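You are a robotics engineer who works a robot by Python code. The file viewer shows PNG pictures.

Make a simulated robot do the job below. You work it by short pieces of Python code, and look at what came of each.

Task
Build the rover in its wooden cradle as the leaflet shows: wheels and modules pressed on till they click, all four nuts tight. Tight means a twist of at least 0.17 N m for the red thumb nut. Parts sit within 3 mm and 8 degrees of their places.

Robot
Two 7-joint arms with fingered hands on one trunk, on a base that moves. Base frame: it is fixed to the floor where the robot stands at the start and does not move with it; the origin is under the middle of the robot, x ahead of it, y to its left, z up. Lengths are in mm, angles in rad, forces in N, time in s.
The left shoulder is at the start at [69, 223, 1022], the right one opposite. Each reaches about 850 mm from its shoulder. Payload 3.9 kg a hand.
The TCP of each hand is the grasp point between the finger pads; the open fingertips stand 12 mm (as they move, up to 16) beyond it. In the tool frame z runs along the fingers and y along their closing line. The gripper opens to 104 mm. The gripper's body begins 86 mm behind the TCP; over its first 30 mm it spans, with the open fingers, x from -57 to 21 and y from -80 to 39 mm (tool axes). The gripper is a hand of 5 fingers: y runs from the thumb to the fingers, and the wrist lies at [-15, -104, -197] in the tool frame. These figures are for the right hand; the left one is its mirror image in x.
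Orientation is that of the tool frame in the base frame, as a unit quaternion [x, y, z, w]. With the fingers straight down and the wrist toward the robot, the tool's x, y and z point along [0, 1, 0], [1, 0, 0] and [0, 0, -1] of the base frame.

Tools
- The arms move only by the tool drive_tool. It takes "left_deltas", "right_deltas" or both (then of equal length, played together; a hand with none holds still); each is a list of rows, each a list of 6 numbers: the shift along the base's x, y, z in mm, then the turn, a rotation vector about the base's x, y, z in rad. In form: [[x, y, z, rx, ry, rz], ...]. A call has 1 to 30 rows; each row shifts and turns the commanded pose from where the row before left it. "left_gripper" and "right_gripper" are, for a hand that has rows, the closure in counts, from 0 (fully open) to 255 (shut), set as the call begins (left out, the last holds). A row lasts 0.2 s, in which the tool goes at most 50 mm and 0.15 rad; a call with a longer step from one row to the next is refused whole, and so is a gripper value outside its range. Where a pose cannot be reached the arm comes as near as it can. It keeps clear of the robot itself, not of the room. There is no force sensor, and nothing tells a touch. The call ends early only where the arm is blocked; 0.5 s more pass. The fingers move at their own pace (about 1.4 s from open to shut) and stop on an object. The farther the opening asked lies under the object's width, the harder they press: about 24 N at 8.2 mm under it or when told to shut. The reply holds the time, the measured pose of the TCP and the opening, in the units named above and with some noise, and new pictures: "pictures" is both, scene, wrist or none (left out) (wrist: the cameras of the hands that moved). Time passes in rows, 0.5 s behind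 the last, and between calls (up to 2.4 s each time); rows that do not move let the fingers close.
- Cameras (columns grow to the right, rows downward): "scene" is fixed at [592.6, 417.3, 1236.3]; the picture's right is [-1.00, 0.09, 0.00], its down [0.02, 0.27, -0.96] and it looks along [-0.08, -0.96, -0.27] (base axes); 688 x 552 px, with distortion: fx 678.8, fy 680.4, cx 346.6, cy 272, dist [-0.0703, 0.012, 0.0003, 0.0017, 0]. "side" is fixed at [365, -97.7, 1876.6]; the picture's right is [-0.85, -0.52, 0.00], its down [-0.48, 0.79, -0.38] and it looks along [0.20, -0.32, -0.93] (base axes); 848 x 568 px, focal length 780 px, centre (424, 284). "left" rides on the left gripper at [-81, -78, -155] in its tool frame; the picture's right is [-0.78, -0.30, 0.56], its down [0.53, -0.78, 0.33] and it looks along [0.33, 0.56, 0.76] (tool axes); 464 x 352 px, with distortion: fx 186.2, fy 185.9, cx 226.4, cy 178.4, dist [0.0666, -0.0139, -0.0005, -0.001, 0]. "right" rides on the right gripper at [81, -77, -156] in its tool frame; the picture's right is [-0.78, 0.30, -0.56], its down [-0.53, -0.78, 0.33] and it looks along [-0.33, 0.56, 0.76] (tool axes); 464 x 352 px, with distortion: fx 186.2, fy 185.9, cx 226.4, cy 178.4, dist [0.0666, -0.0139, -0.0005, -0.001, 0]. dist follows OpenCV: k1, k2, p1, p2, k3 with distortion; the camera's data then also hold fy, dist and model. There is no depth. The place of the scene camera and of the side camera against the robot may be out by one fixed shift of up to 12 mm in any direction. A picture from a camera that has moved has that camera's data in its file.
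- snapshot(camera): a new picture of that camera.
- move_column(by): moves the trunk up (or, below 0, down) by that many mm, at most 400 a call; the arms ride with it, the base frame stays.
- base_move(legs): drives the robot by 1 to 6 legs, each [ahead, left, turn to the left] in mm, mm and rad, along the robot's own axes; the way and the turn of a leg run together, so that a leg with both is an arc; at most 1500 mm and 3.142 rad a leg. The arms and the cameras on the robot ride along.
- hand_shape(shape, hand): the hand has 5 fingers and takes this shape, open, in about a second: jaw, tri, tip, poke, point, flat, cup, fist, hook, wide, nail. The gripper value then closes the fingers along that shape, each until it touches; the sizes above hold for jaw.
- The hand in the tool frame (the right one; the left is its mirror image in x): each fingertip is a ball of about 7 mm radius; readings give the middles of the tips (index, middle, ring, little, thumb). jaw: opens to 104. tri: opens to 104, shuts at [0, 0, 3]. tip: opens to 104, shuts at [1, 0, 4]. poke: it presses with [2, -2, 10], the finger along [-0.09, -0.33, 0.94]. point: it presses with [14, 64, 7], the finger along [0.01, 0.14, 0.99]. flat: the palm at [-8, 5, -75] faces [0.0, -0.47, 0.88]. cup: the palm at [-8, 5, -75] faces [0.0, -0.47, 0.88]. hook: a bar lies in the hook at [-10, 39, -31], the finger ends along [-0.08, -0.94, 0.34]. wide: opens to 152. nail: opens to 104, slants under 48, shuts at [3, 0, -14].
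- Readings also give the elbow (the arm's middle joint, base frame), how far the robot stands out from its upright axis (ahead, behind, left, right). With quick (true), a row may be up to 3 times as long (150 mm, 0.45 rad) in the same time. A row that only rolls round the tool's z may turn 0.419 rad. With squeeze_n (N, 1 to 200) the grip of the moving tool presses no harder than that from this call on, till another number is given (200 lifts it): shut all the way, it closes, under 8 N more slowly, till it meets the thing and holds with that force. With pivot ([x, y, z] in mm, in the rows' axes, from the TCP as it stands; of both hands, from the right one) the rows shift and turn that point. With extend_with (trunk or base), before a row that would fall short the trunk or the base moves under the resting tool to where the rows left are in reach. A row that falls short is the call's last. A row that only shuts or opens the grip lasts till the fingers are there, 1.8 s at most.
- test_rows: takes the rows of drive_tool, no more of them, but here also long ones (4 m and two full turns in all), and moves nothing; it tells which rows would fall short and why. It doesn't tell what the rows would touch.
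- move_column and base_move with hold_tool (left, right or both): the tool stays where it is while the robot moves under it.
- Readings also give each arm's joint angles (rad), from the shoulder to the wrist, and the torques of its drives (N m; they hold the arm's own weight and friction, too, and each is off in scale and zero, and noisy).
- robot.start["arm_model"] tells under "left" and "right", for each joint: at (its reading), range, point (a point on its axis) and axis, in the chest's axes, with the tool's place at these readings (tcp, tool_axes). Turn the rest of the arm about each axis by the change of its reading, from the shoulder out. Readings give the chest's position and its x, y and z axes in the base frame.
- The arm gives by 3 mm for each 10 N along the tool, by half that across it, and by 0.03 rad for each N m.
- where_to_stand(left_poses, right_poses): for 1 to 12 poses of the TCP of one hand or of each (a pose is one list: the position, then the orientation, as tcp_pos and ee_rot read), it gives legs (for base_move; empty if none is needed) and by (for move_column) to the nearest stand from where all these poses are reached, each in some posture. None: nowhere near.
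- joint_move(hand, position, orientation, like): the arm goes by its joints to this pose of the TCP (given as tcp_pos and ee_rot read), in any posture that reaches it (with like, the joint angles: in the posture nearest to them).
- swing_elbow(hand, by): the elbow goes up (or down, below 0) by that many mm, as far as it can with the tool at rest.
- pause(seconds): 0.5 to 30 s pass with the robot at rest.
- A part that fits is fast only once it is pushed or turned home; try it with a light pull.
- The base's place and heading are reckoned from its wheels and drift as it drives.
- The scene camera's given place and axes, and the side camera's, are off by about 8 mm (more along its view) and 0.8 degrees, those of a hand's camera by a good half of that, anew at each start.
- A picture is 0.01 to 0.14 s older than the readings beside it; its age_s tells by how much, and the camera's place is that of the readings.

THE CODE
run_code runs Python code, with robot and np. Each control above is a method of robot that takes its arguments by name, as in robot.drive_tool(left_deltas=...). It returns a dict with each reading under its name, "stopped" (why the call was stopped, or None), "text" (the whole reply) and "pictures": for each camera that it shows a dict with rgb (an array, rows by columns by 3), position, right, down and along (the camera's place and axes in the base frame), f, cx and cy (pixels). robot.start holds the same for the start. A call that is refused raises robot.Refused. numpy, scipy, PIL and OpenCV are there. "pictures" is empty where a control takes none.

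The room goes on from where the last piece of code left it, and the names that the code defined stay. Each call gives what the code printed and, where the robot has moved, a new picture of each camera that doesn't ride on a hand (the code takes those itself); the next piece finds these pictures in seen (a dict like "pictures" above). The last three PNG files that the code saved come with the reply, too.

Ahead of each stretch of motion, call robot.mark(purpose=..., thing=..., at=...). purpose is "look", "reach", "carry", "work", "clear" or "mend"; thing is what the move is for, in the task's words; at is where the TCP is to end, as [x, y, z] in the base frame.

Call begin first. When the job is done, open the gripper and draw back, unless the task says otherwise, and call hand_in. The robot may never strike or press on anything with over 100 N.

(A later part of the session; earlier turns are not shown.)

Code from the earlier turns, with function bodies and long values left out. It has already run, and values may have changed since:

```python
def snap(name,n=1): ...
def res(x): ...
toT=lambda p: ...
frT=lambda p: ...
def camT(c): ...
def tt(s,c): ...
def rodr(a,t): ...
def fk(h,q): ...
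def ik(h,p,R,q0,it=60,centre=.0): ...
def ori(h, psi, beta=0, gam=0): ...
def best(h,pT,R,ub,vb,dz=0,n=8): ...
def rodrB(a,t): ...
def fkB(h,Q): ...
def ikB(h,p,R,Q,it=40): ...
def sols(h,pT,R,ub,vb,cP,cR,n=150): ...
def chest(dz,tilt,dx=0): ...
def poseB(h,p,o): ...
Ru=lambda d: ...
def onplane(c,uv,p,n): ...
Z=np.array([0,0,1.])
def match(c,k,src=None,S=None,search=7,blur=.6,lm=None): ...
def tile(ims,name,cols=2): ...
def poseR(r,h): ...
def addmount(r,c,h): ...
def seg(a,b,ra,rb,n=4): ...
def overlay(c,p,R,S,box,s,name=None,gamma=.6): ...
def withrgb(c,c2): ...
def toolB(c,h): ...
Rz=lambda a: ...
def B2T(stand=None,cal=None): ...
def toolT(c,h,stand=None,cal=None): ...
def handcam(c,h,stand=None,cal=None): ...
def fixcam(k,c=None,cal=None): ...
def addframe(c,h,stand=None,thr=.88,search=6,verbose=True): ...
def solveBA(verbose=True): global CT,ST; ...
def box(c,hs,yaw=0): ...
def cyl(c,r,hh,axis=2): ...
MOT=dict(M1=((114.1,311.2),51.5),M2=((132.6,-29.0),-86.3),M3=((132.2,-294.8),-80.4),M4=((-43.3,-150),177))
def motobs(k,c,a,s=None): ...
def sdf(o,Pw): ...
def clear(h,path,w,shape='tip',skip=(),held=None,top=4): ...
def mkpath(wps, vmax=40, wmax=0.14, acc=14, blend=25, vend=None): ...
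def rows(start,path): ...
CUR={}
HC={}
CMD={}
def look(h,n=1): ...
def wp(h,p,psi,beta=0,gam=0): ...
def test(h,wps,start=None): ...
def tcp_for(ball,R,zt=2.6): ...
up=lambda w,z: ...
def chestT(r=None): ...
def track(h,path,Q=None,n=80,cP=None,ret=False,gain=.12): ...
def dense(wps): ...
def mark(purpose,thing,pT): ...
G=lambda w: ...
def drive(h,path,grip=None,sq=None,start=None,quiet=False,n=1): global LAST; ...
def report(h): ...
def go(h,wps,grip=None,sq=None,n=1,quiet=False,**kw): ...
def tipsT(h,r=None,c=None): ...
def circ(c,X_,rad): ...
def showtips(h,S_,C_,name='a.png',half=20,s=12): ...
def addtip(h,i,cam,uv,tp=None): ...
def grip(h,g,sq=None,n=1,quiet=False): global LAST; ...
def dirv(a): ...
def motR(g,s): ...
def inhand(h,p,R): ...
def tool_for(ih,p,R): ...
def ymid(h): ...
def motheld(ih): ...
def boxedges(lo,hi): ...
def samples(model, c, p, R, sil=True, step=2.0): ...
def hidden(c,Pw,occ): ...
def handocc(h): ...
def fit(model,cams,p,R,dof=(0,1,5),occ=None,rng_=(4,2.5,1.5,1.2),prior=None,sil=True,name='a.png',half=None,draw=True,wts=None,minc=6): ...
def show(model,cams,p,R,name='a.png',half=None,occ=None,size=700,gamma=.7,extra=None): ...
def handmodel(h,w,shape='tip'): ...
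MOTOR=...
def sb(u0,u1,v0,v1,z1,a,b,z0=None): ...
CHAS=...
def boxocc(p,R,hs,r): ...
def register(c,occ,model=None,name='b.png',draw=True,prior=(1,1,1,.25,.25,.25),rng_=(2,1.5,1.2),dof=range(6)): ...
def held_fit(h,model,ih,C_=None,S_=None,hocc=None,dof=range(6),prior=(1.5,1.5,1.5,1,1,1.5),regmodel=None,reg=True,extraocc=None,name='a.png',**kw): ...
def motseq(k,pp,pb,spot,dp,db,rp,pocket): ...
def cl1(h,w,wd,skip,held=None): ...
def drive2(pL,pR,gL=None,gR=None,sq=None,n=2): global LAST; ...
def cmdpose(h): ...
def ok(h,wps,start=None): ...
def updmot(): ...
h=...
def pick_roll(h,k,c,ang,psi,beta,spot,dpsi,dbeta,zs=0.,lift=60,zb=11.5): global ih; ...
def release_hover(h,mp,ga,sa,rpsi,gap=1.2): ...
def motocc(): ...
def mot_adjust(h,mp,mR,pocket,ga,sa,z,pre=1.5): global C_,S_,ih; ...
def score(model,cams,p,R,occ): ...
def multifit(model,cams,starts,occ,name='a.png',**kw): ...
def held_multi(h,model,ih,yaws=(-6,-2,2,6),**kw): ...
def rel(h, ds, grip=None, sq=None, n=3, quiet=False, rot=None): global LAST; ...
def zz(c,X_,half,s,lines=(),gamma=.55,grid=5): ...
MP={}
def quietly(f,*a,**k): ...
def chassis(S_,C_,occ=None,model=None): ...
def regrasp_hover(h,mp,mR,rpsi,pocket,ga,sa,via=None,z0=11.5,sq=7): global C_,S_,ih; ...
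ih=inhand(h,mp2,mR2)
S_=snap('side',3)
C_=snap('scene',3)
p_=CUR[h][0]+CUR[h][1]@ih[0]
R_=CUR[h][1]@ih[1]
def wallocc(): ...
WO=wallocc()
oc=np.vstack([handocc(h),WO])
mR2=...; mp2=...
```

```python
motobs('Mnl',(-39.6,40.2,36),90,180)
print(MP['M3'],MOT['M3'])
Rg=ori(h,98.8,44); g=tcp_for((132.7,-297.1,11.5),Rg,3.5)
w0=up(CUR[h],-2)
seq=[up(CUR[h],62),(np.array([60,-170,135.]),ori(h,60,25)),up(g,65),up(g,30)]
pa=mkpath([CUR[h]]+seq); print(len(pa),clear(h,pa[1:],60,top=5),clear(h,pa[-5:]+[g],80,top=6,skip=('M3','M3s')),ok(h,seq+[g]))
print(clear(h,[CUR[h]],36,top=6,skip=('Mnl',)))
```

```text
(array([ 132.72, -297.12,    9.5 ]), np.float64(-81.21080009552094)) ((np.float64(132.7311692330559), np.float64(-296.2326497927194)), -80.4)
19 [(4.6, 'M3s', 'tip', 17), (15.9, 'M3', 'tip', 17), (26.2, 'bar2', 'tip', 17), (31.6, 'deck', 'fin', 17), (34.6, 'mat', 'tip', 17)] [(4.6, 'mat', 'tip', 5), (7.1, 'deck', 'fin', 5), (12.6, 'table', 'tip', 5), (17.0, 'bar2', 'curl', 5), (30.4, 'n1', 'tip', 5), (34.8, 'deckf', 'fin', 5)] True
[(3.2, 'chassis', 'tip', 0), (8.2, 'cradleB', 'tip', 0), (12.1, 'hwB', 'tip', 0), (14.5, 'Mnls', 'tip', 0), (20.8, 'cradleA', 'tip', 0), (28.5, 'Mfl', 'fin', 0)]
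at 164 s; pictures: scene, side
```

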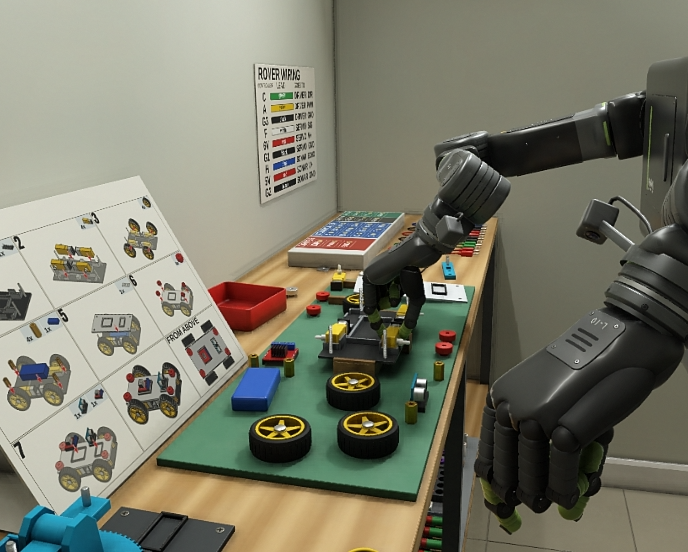

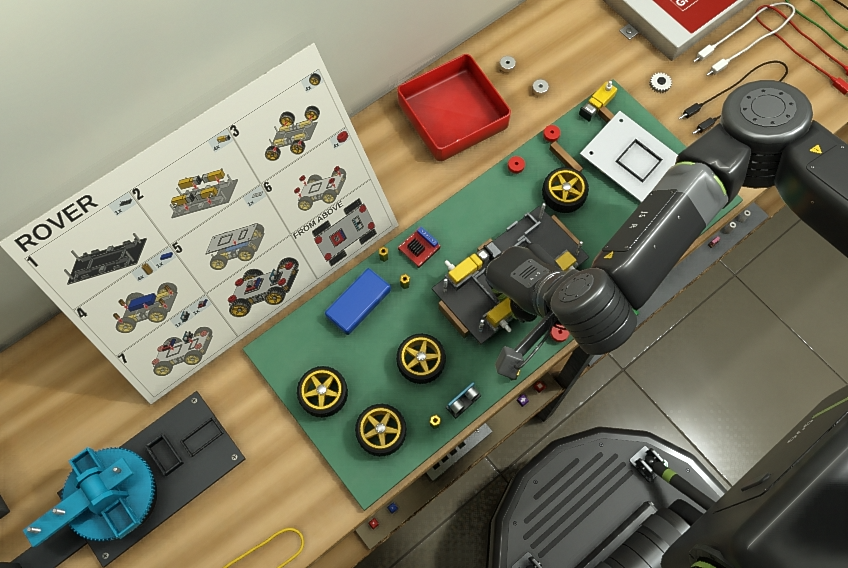

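```python
w0=up(CUR[h],.5)
pa=[w0,up(w0,1)]+mkpath([up(w0,1)]+seq)
mark('reach','motor',g[0]); drive(h,pa,grip=G(80),start=CMD[h],n=3)
S_=snap('side',3); C_=snap('scene',3)
p,R=fit(MOTOR,[fixcam('C',C_),fixcam('S',S_)],(-39.5,40.3,36),motR(dirv(90),dirv(180)),dof=range(6),occ=np.vstack([handocc(h),WO]),rng_=(2,1.5,1.2,1.2),sil=False,prior=(3,3,3,4,4,5))
p3,R3=fit(MOTOR,[handcam(HC[h],h),fixcam('C',C_),fixcam('S',S_)],(132.7,-297.1,9.3),motR(dirv(-81.2),Z),dof=(0,1,5),occ=handocc(h),rng_=(2,1.5,1.2,1.2),sil=False,name='b.png')
CHP=chassis(S_,C_,handocc(h))
```

```text
right t 169.0 at [ 129.9 -297.6   44.1] err [-0.43 -0.16  0.11] [-0.13 -0.29 -0.33] w 82.9 idx [-0.2 47.   3.4] th [  0.5 -47.9   3.2] q [ 1.21  1.11 -1.41  1.45  2.26 -0.69 -2.12]
fit [-39.25  39.67  35.76] shift [ 0.25 -0.63 -0.24] rot [ 0.16 -0.07  1.8 ] n [165, 213] med 0.71
fit [ 133.33 -295.29    9.3 ] shift [0.63 1.81 0.  ] rot [0.   0.   2.67] n [224, 172, 57] med 0.63
chassis [-0.38 -0.27  0.  ] 0.44 base [-0.26 -0.05  0.  ]
at 169 s; pictures: scene, side, a.png, b.png
```

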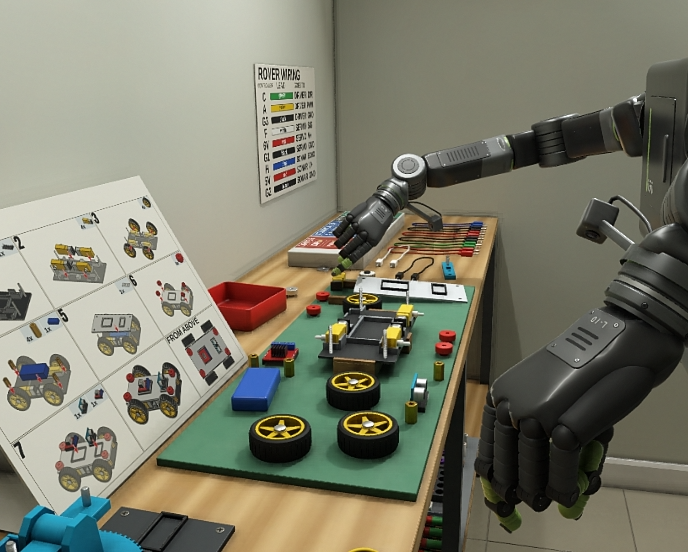

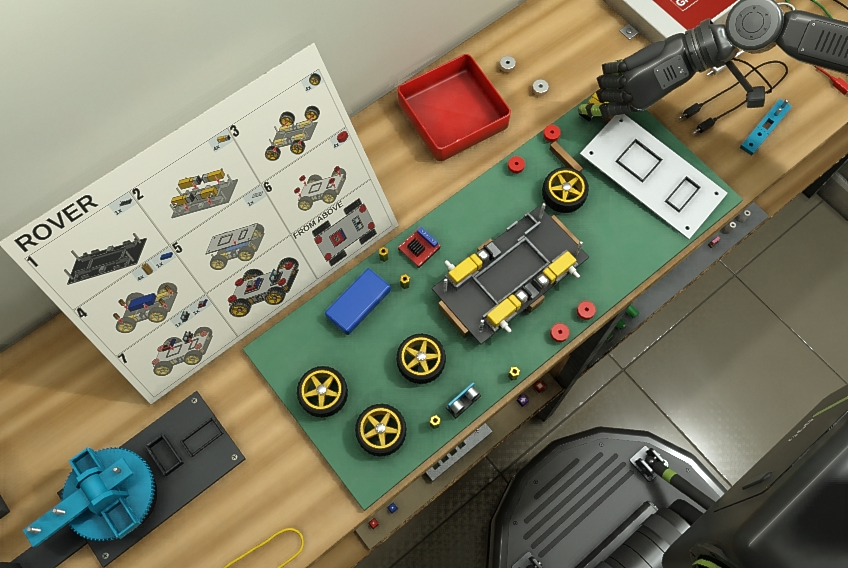

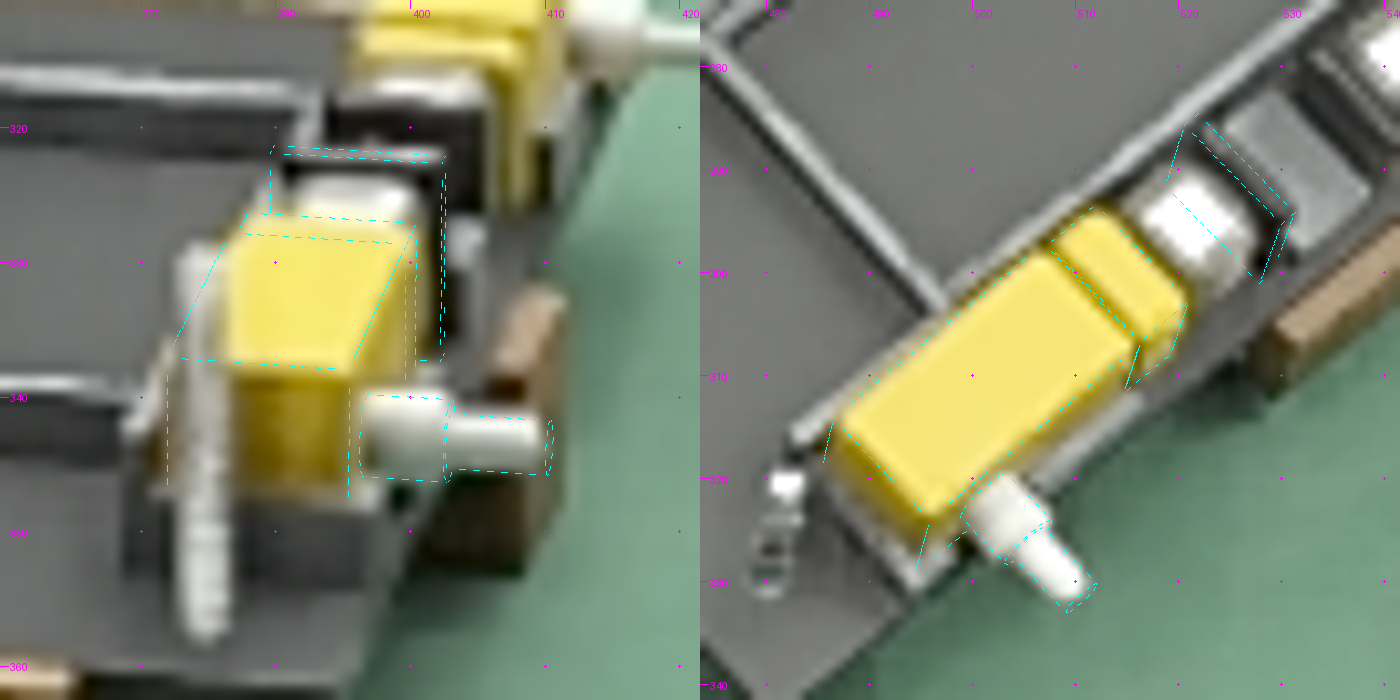

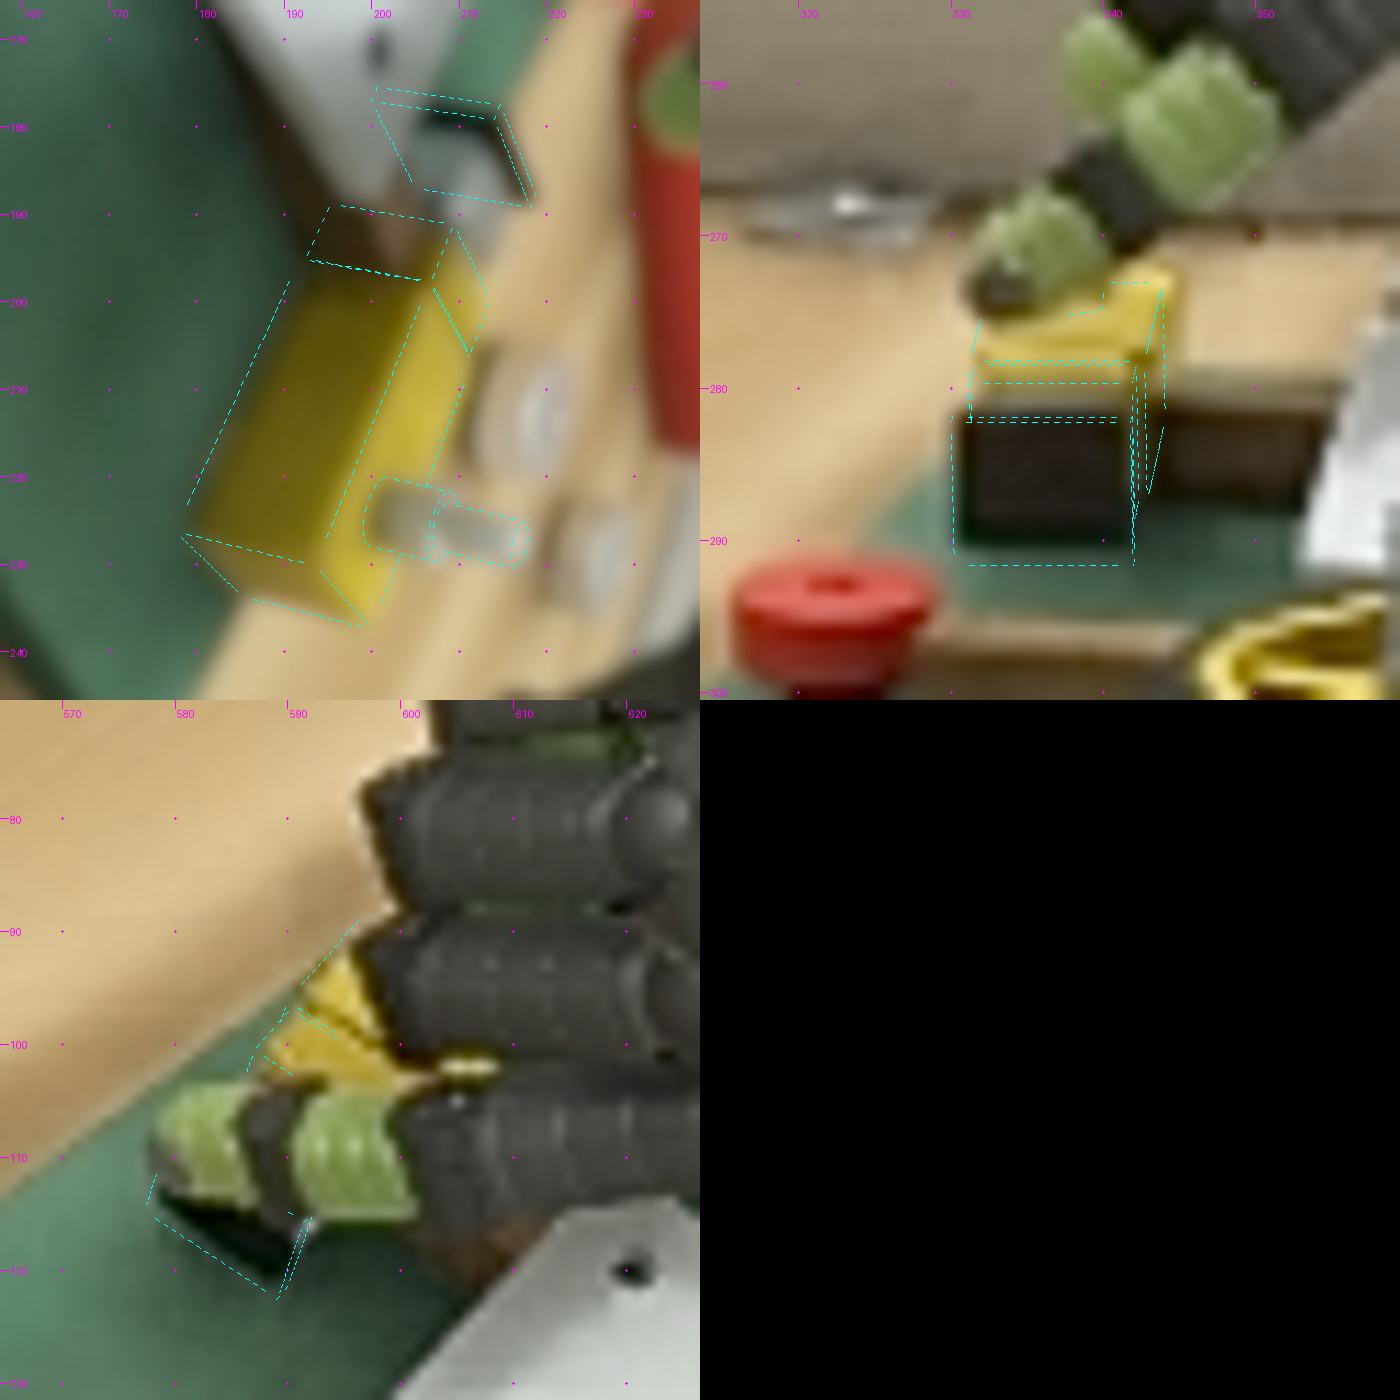

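```python
out=pick_roll(h,'M3',(133,-296.5),-80.4,99.6,44,(-85,-160),60,-45,zs=.5,lift=70); print(out)
S_=snap('side',3); C_=snap('scene',3)
mp,mR=held_fit(h,MOTOR,ih,C_,S_,reg=False,prior=(2,2,2,4,4,3),rng_=(2.5,2,1.5,1.2,1.2)); print(mR.round(3))
```

```text
right t 170.4 at [ 130.5 -296.    12.9] err [-0.07  0.94 -1.07] [-0.07  0.16  0.28] w 82.9 idx [-0.2 47.   3.4] th [  0.5 -47.9   3.2] q [ 1.13  1.06 -1.37  1.38  2.3  -0.7  -2.22]
right t 172.2 at [ 130.5 -296.2   13. ] err [-0.06  0.71 -0.99] [-0.1   0.15  0.25] w 62.1 idx [ 0.7 38.2  4.3] th [  0.2 -37.4   2.8] q [ 1.13  1.06 -1.37  1.38  2.3  -0.7  -2.22]
g,s -120.00000000000001 -30.00000000000001
[(1.5, 'mat', 'held', 17), (9.5, 'table', 'held', 17), (16.2, 'w4', 'curl', 17), (19.1, 'deck', 'curl', 17), (24.3, 'chassis', 'tip', 16)]
right t 176.5 at [ -80.5 -162.4   14.2] err [ 1.67  0.16 -0.68] [ 0.23 -0.15  0.17] w 61.5 idx [ 0.7 38.2  4.3] th [  0.2 -37.4   2.8] q [ 1.29  1.   -1.71  1.59  2.49 -1.02 -0.67]
(np.float64(-120.00000000000001), np.float64(-30.00000000000001))
pred [ -83.34 -159.83   11.82]
fit [ -82.8  -161.33   13.24] shift [ 0.54 -1.49  1.42] rot [-1.26 -0.18  0.39] n [184, 185, 210] med 0.65
[[-0.49  0.01  0.87]
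 [-0.87 -0.02 -0.49]
 [ 0.01 -1.    0.01]]
at 177 s; pictures: scene, side, a.png
```

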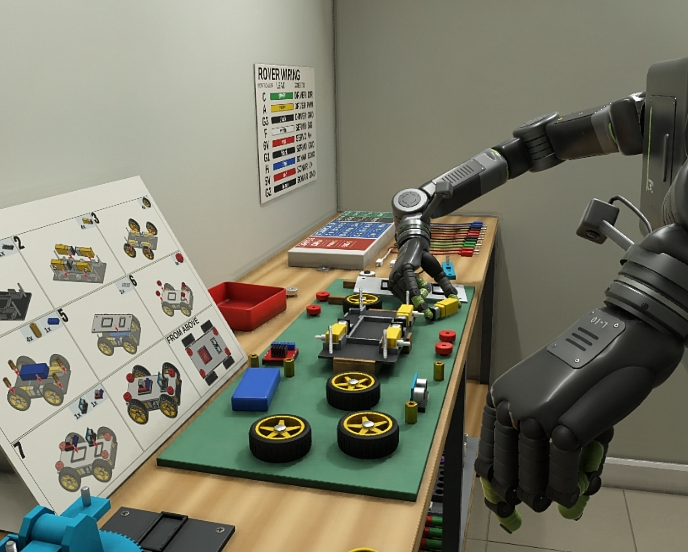

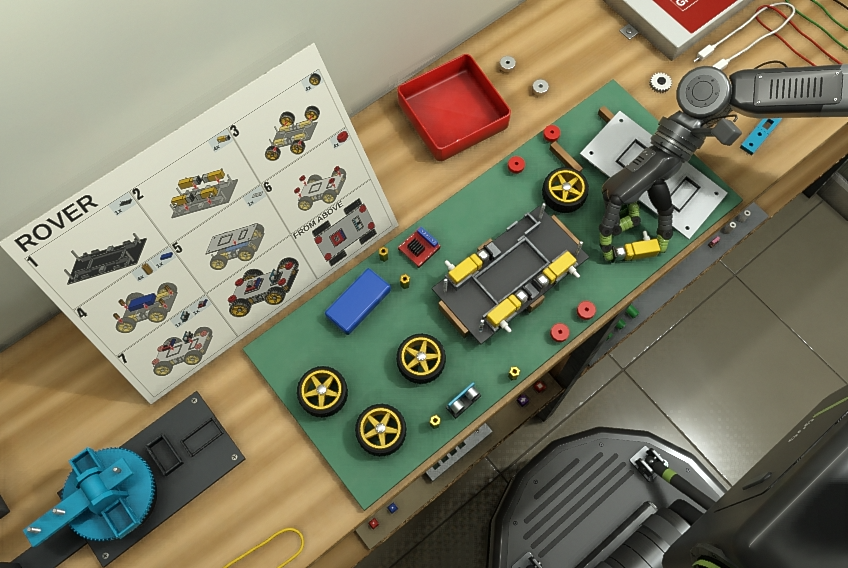

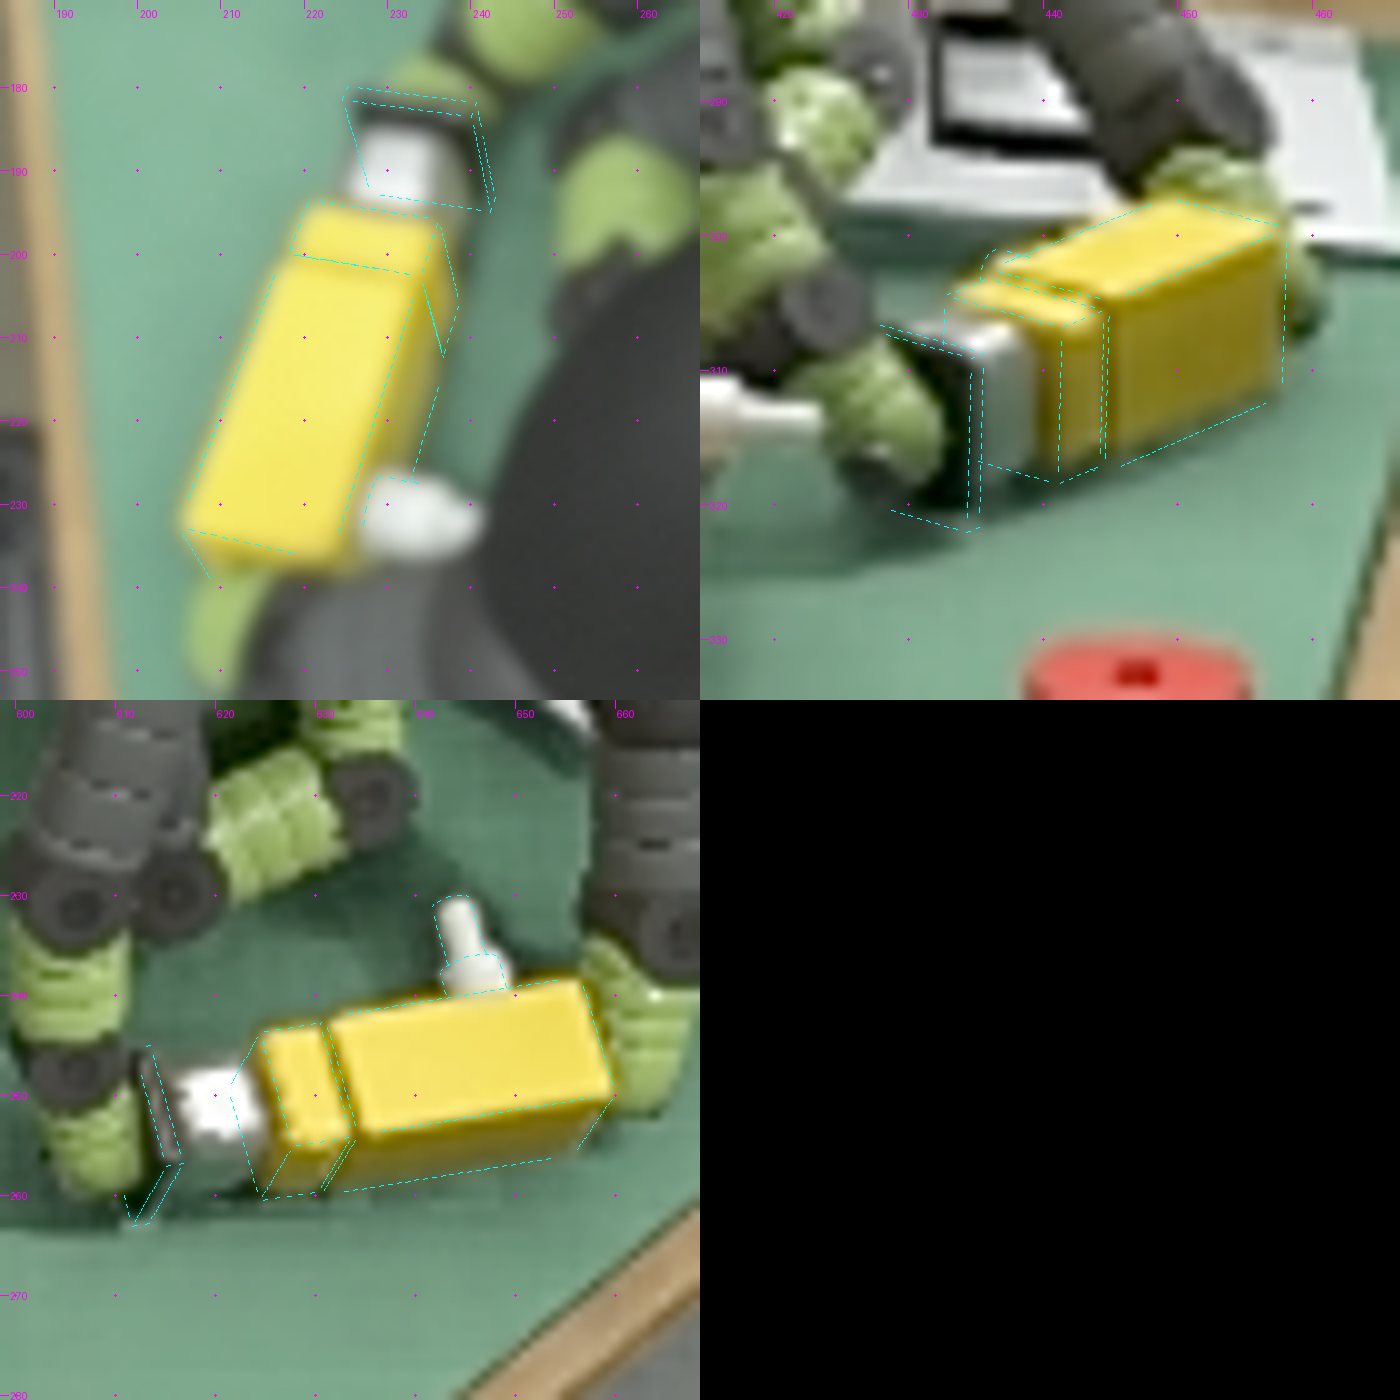

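```python
o=release_hover(h,mp,-119.6,-29.6,-29.6,gap=1.4); print(o)
if o: mp,mR=o
```

```text
19 [(4.3, 'Mx', 'tip', 0), (15.0, 'Mxs', 'tip', 0), (16.6, 'chassis', 'tip', 0), (17.0, 'mat', 'tip', 0)]
right t 181.0 at [ -83.2 -161.5   57.1] err [-0.4  -0.13  0.03] [-0.03 -0.04 -0.09] w 76.5 idx [ 0.4 45.   3. ] th [  0.2 -46.3   3.2] q [ 1.69  0.7  -1.96  2.4   0.87 -1.72  2.27]
fit [ -83.31 -161.26   12.12] shift [-0.52  0.07  1.02] rot [ 0.    0.   -0.62] n [217, 217, 155] med 0.66
-120.22063067443875
(array([ -83.31, -161.26,   12.12]), array([[-0.5 ,  0.  ,  0.86],
       [-0.86,  0.  , -0.5 ],
       [ 0.  , -1.  ,  0.  ]]))
at 181 s; pictures: scene, side, a.png
```

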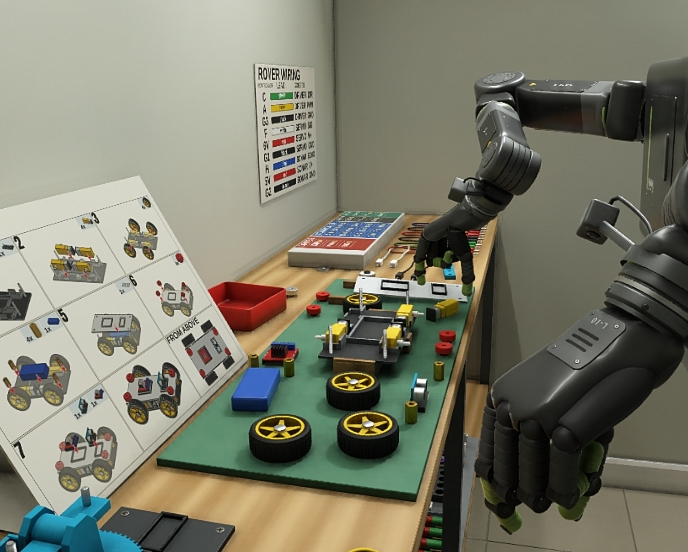

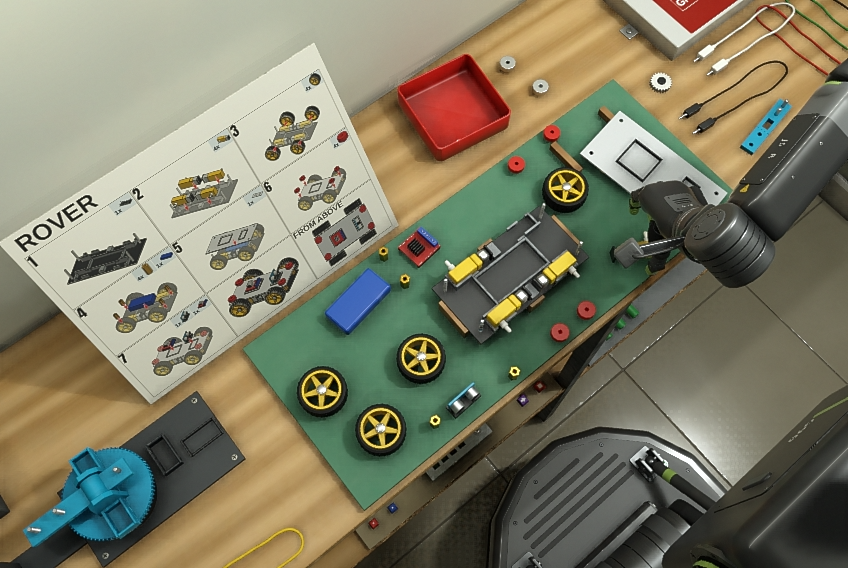

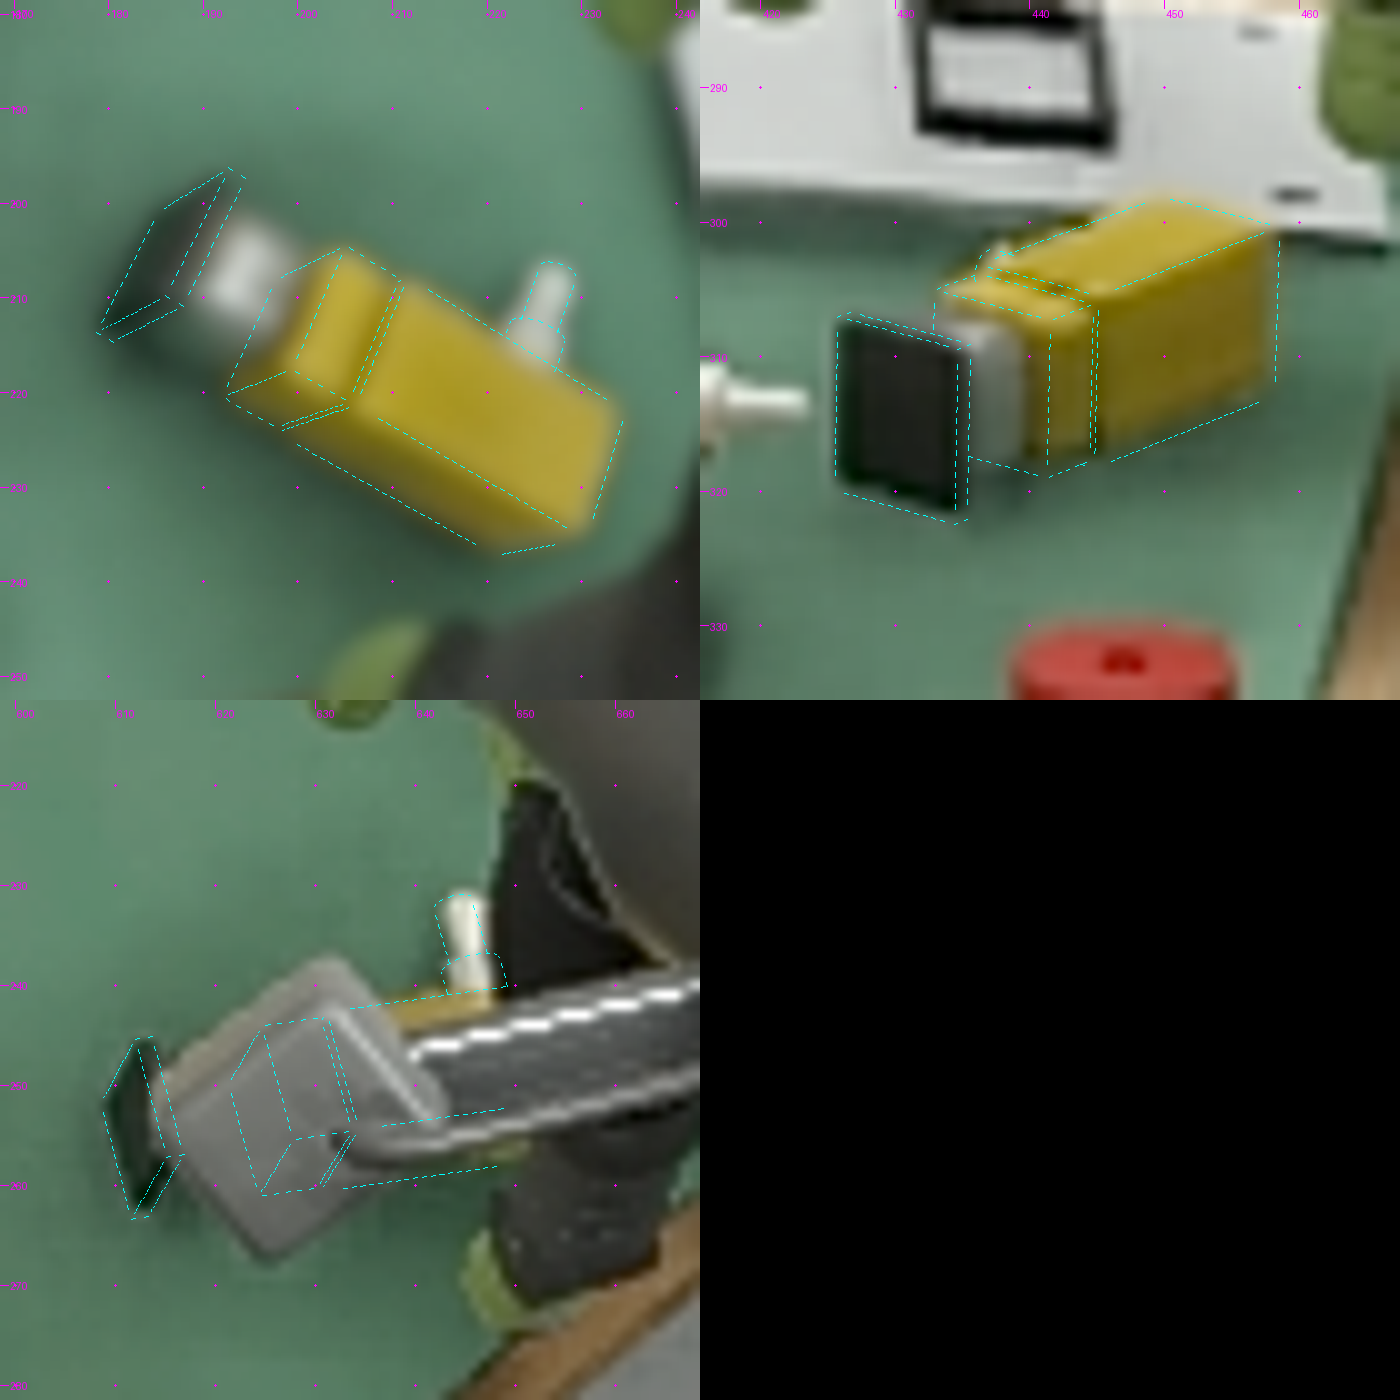

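```python
mp2,mR2=regrasp_hover(h,mp,mR,-30.2,(39.6,-40.6),-89.6,0.4,z0=11.8)
```

```text
right t 182.9 at [ -84.1 -164.1   22.9] err [-0.22 -1.75  1.07] [-0.22 -0.01 -0.1 ] w 33.6 idx [-0.3 22.9  4. ] th [ -0.5 -24.1   2.3] q [ 1.6   0.68 -2.02  2.35  0.76 -1.69  2.31]
right t 184.3 at [ -84.6 -164.2   22.9] err [-0.69 -1.86  1.11] [-0.24 -0.02 -0.1 ] w 17.3 idx [ 1.4 13.5  4.1] th [ -0.2 -15.8   2.4] q [ 1.6   0.68 -2.02  2.35  0.76 -1.69  2.31]
ih [ 3.2 -0.2 11.1]
11 [(5.9, 'hwC', 'held', 8), (9.0, 'chassis', 'held', 8), (11.9, 'studC', 'held', 7), (14.6, 'cradleA', 'held', 8)]
right t 186.9 at [ 40.7 -41.7  64.2] err [0.91 2.03 0.07] [ 0.09  0.37 -0.19] w 18.3 idx [ 0.5 13.3  3. ] th [ -0.2 -15.8   2.4] q [ 1.68  0.46 -1.87  1.91  0.88 -1.28  1.64]
pred [ 40.45 -38.56  53.07]
fit [-0.97  0.43 -0.93] shift [-0.97  0.43 -0.93] rot [-0.34 -0.02  0.26] n [507] med 0.71
fit [ 40.9  -40.93  52.36] shift [ 0.45 -2.38 -0.72] rot [-0.23 -1.05  1.1 ] n [135, 154, 141] med 0.63
[[ 0.02  0.01  1.  ]
 [-1.   -0.    0.02]
 [ 0.   -1.    0.01]]
at 187 s; pictures: scene, side, a.png
```

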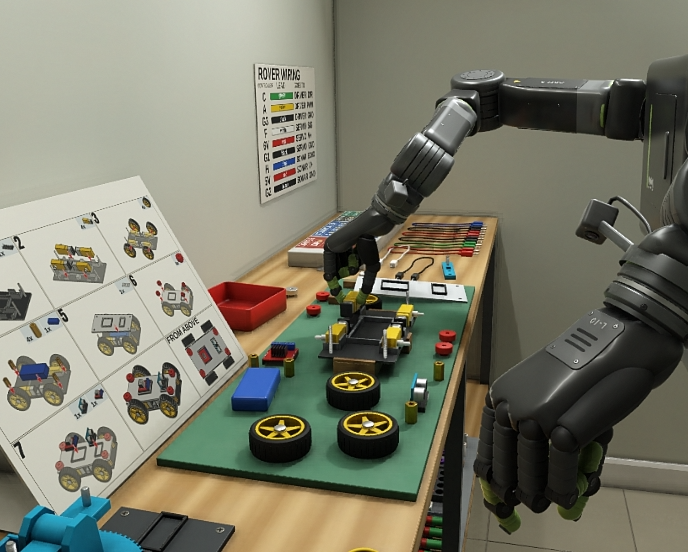

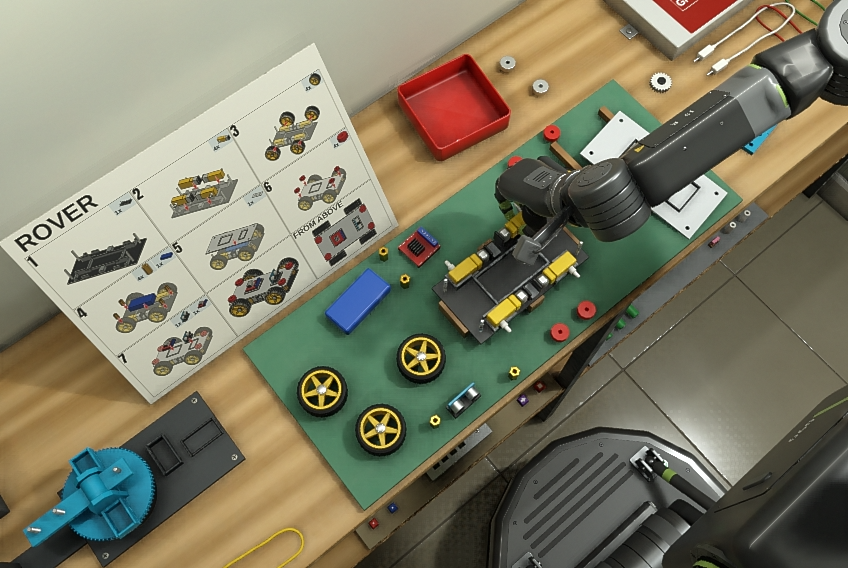

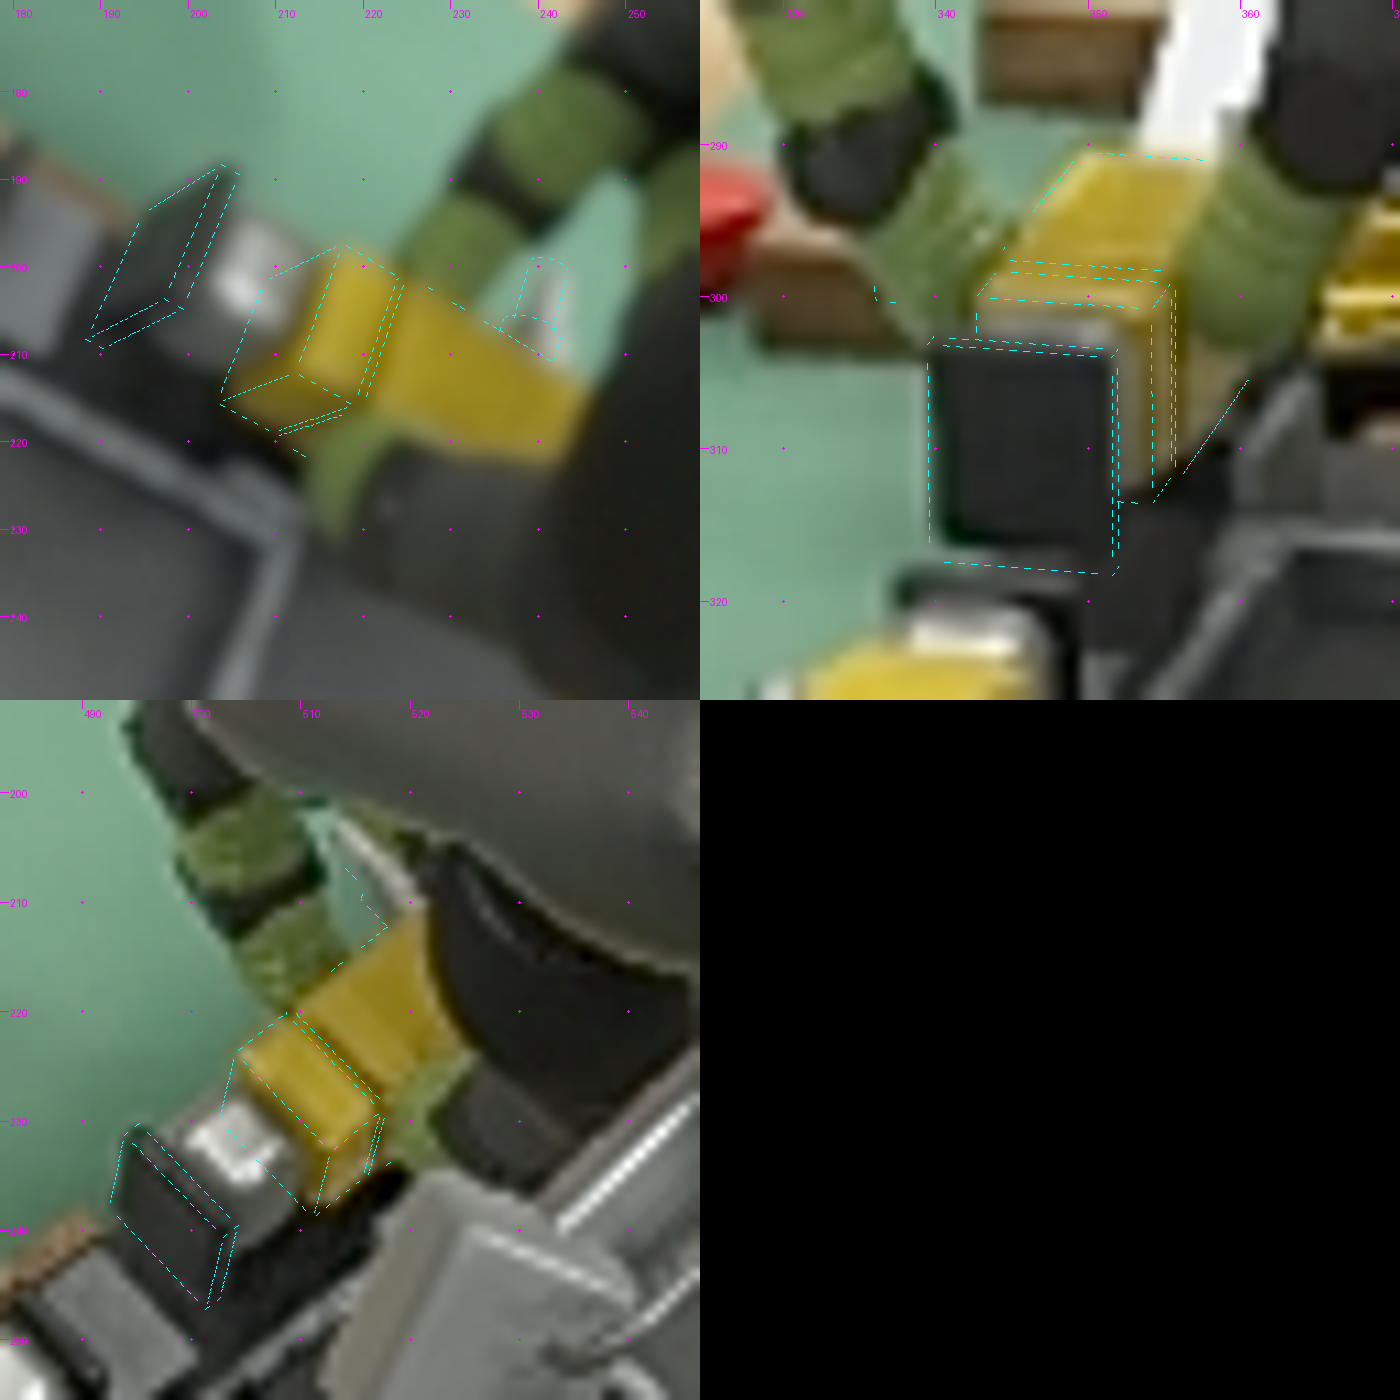

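```python
mp2,mR2=mot_adjust(h,mp2,mR2,(39.7,-41.0),-89.6,0.4,46.5)
```

```text
right t 188.0 at [ 40.1 -41.4  58.8] err [0.49 0.37 0.46] [-0.16 -0.47  0.45] w 18.3 idx [ 0.5 13.3  3. ] th [ -0.2 -15.8   2.4] q [ 1.7   0.46 -1.9   1.91  0.88 -1.27  1.67]
pred [ 40.28 -40.66  46.96]
fit [-0.72  1.04 -0.45] shift [-0.72  1.04 -0.45] rot [-0.68 -0.01  0.28] n [538] med 0.73
fit [ 40.47 -41.13  46.34] shift [ 0.19 -0.48 -0.63] rot [1.94 0.31 2.11] n [117, 144, 130] med 0.61
off deg [ 1.7 -0.4  2.6]
at 188 s; pictures: scene, side, a.png
```

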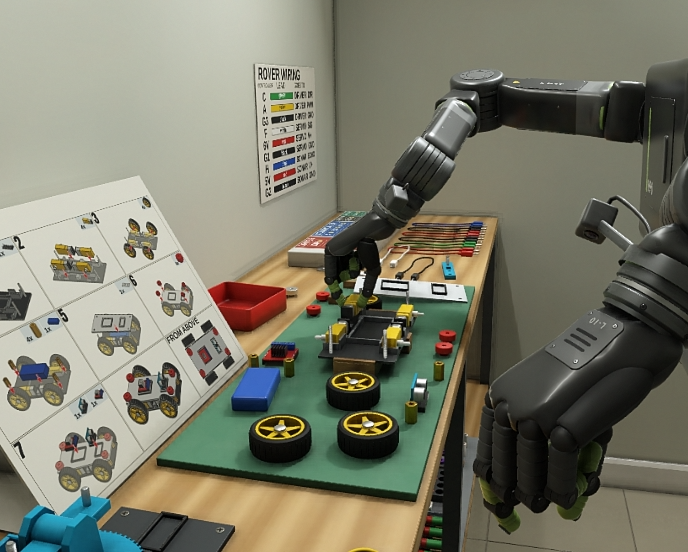

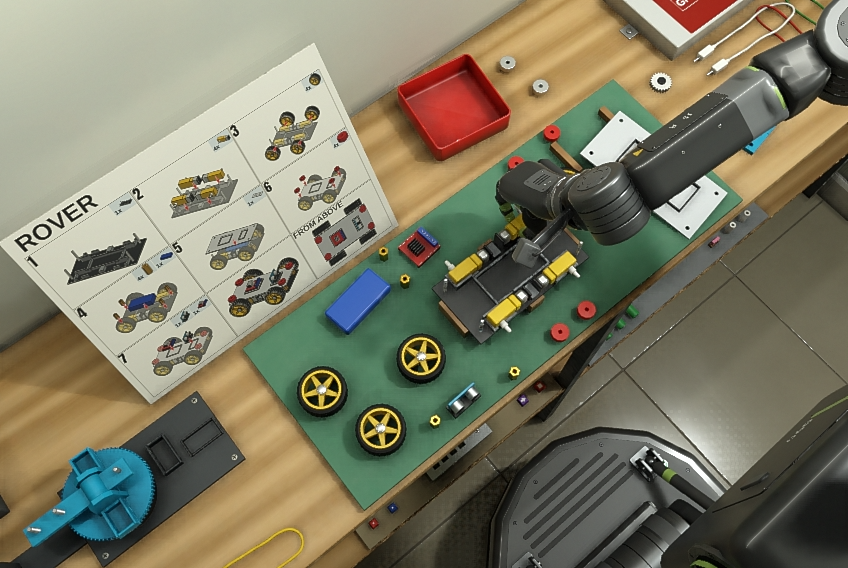

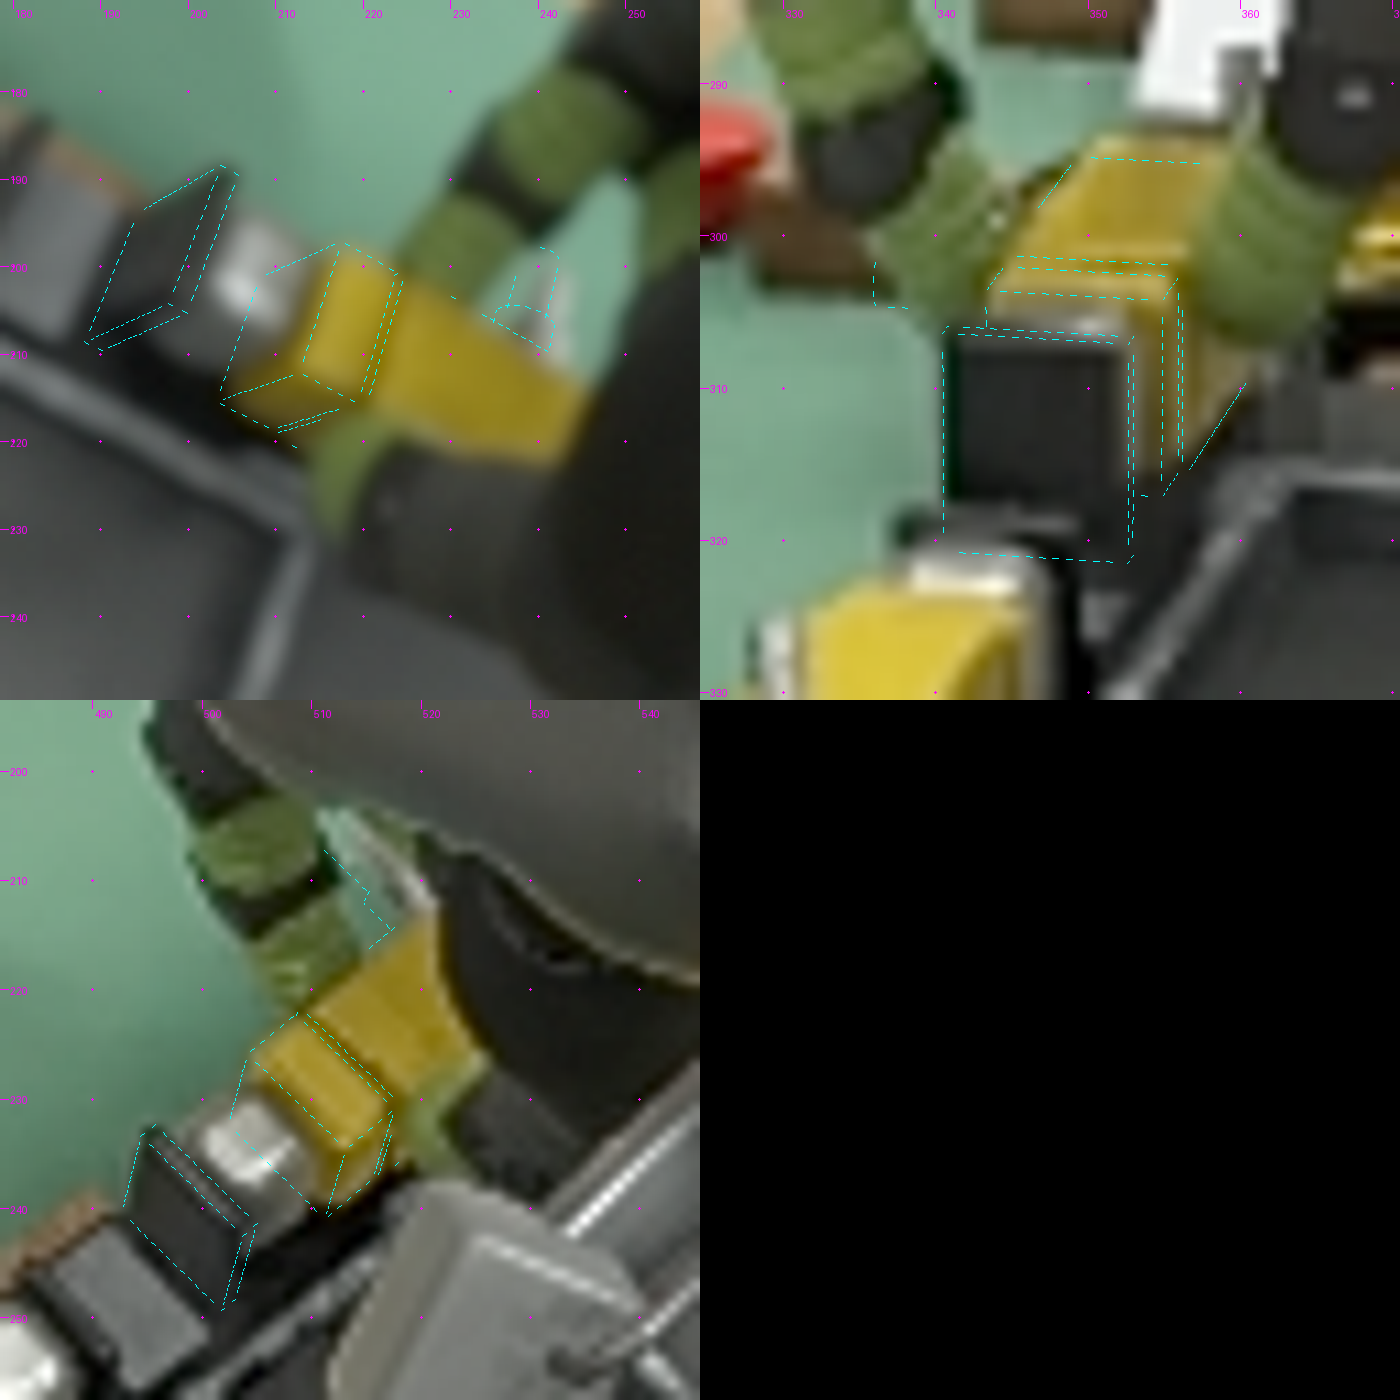

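```python
rel(h,[(-.8,0,0,0,0,-.5),(0,0,-2),(0,0,-3),(0,0,-3),(0,0,-2.8)],n=4)
S_=snap('side',3); C_=snap('scene',3)
p_=CUR[h][0]+CUR[h][1]@ih[0]; R_=CUR[h][1]@ih[1]; print(p_)
oc=np.vstack([handocc(h),WO,motocc()])
mp2,mR2=multifit(MOTOR,[handcam(HC[h],h),fixcam('C',C_),fixcam('S',S_)],[(p_,Ru(a_)@R_) for a_ in (0,-5,5)],oc,dof=range(6),sil=False,prior=(2,2,2,4,3,3),rng_=(2.5,2,1.5,1.2)); print(mp2,mR2.round(3))
```

```text
right t 189.4 at [ 37.5 -41.1  50.2] err [-1.29  0.7   2.68] [ 0.12 -0.43  0.13] w 18.6 idx [ 0.5 13.3  3. ] th [ -0.2 -15.8   2.4] q [ 1.68  0.45 -1.9   1.91  0.86 -1.28  1.68]
[ 37.7  -40.28  38.39]
[np.float64(83.7), np.float64(82.0), np.float64(78.7)]
[ 37.35 -41.99  38.44] [[ 0.   -0.11  0.99]
 [-1.   -0.08 -0.01]
 [ 0.08 -0.99 -0.11]]
at 189 s; pictures: scene, side, a.png
```

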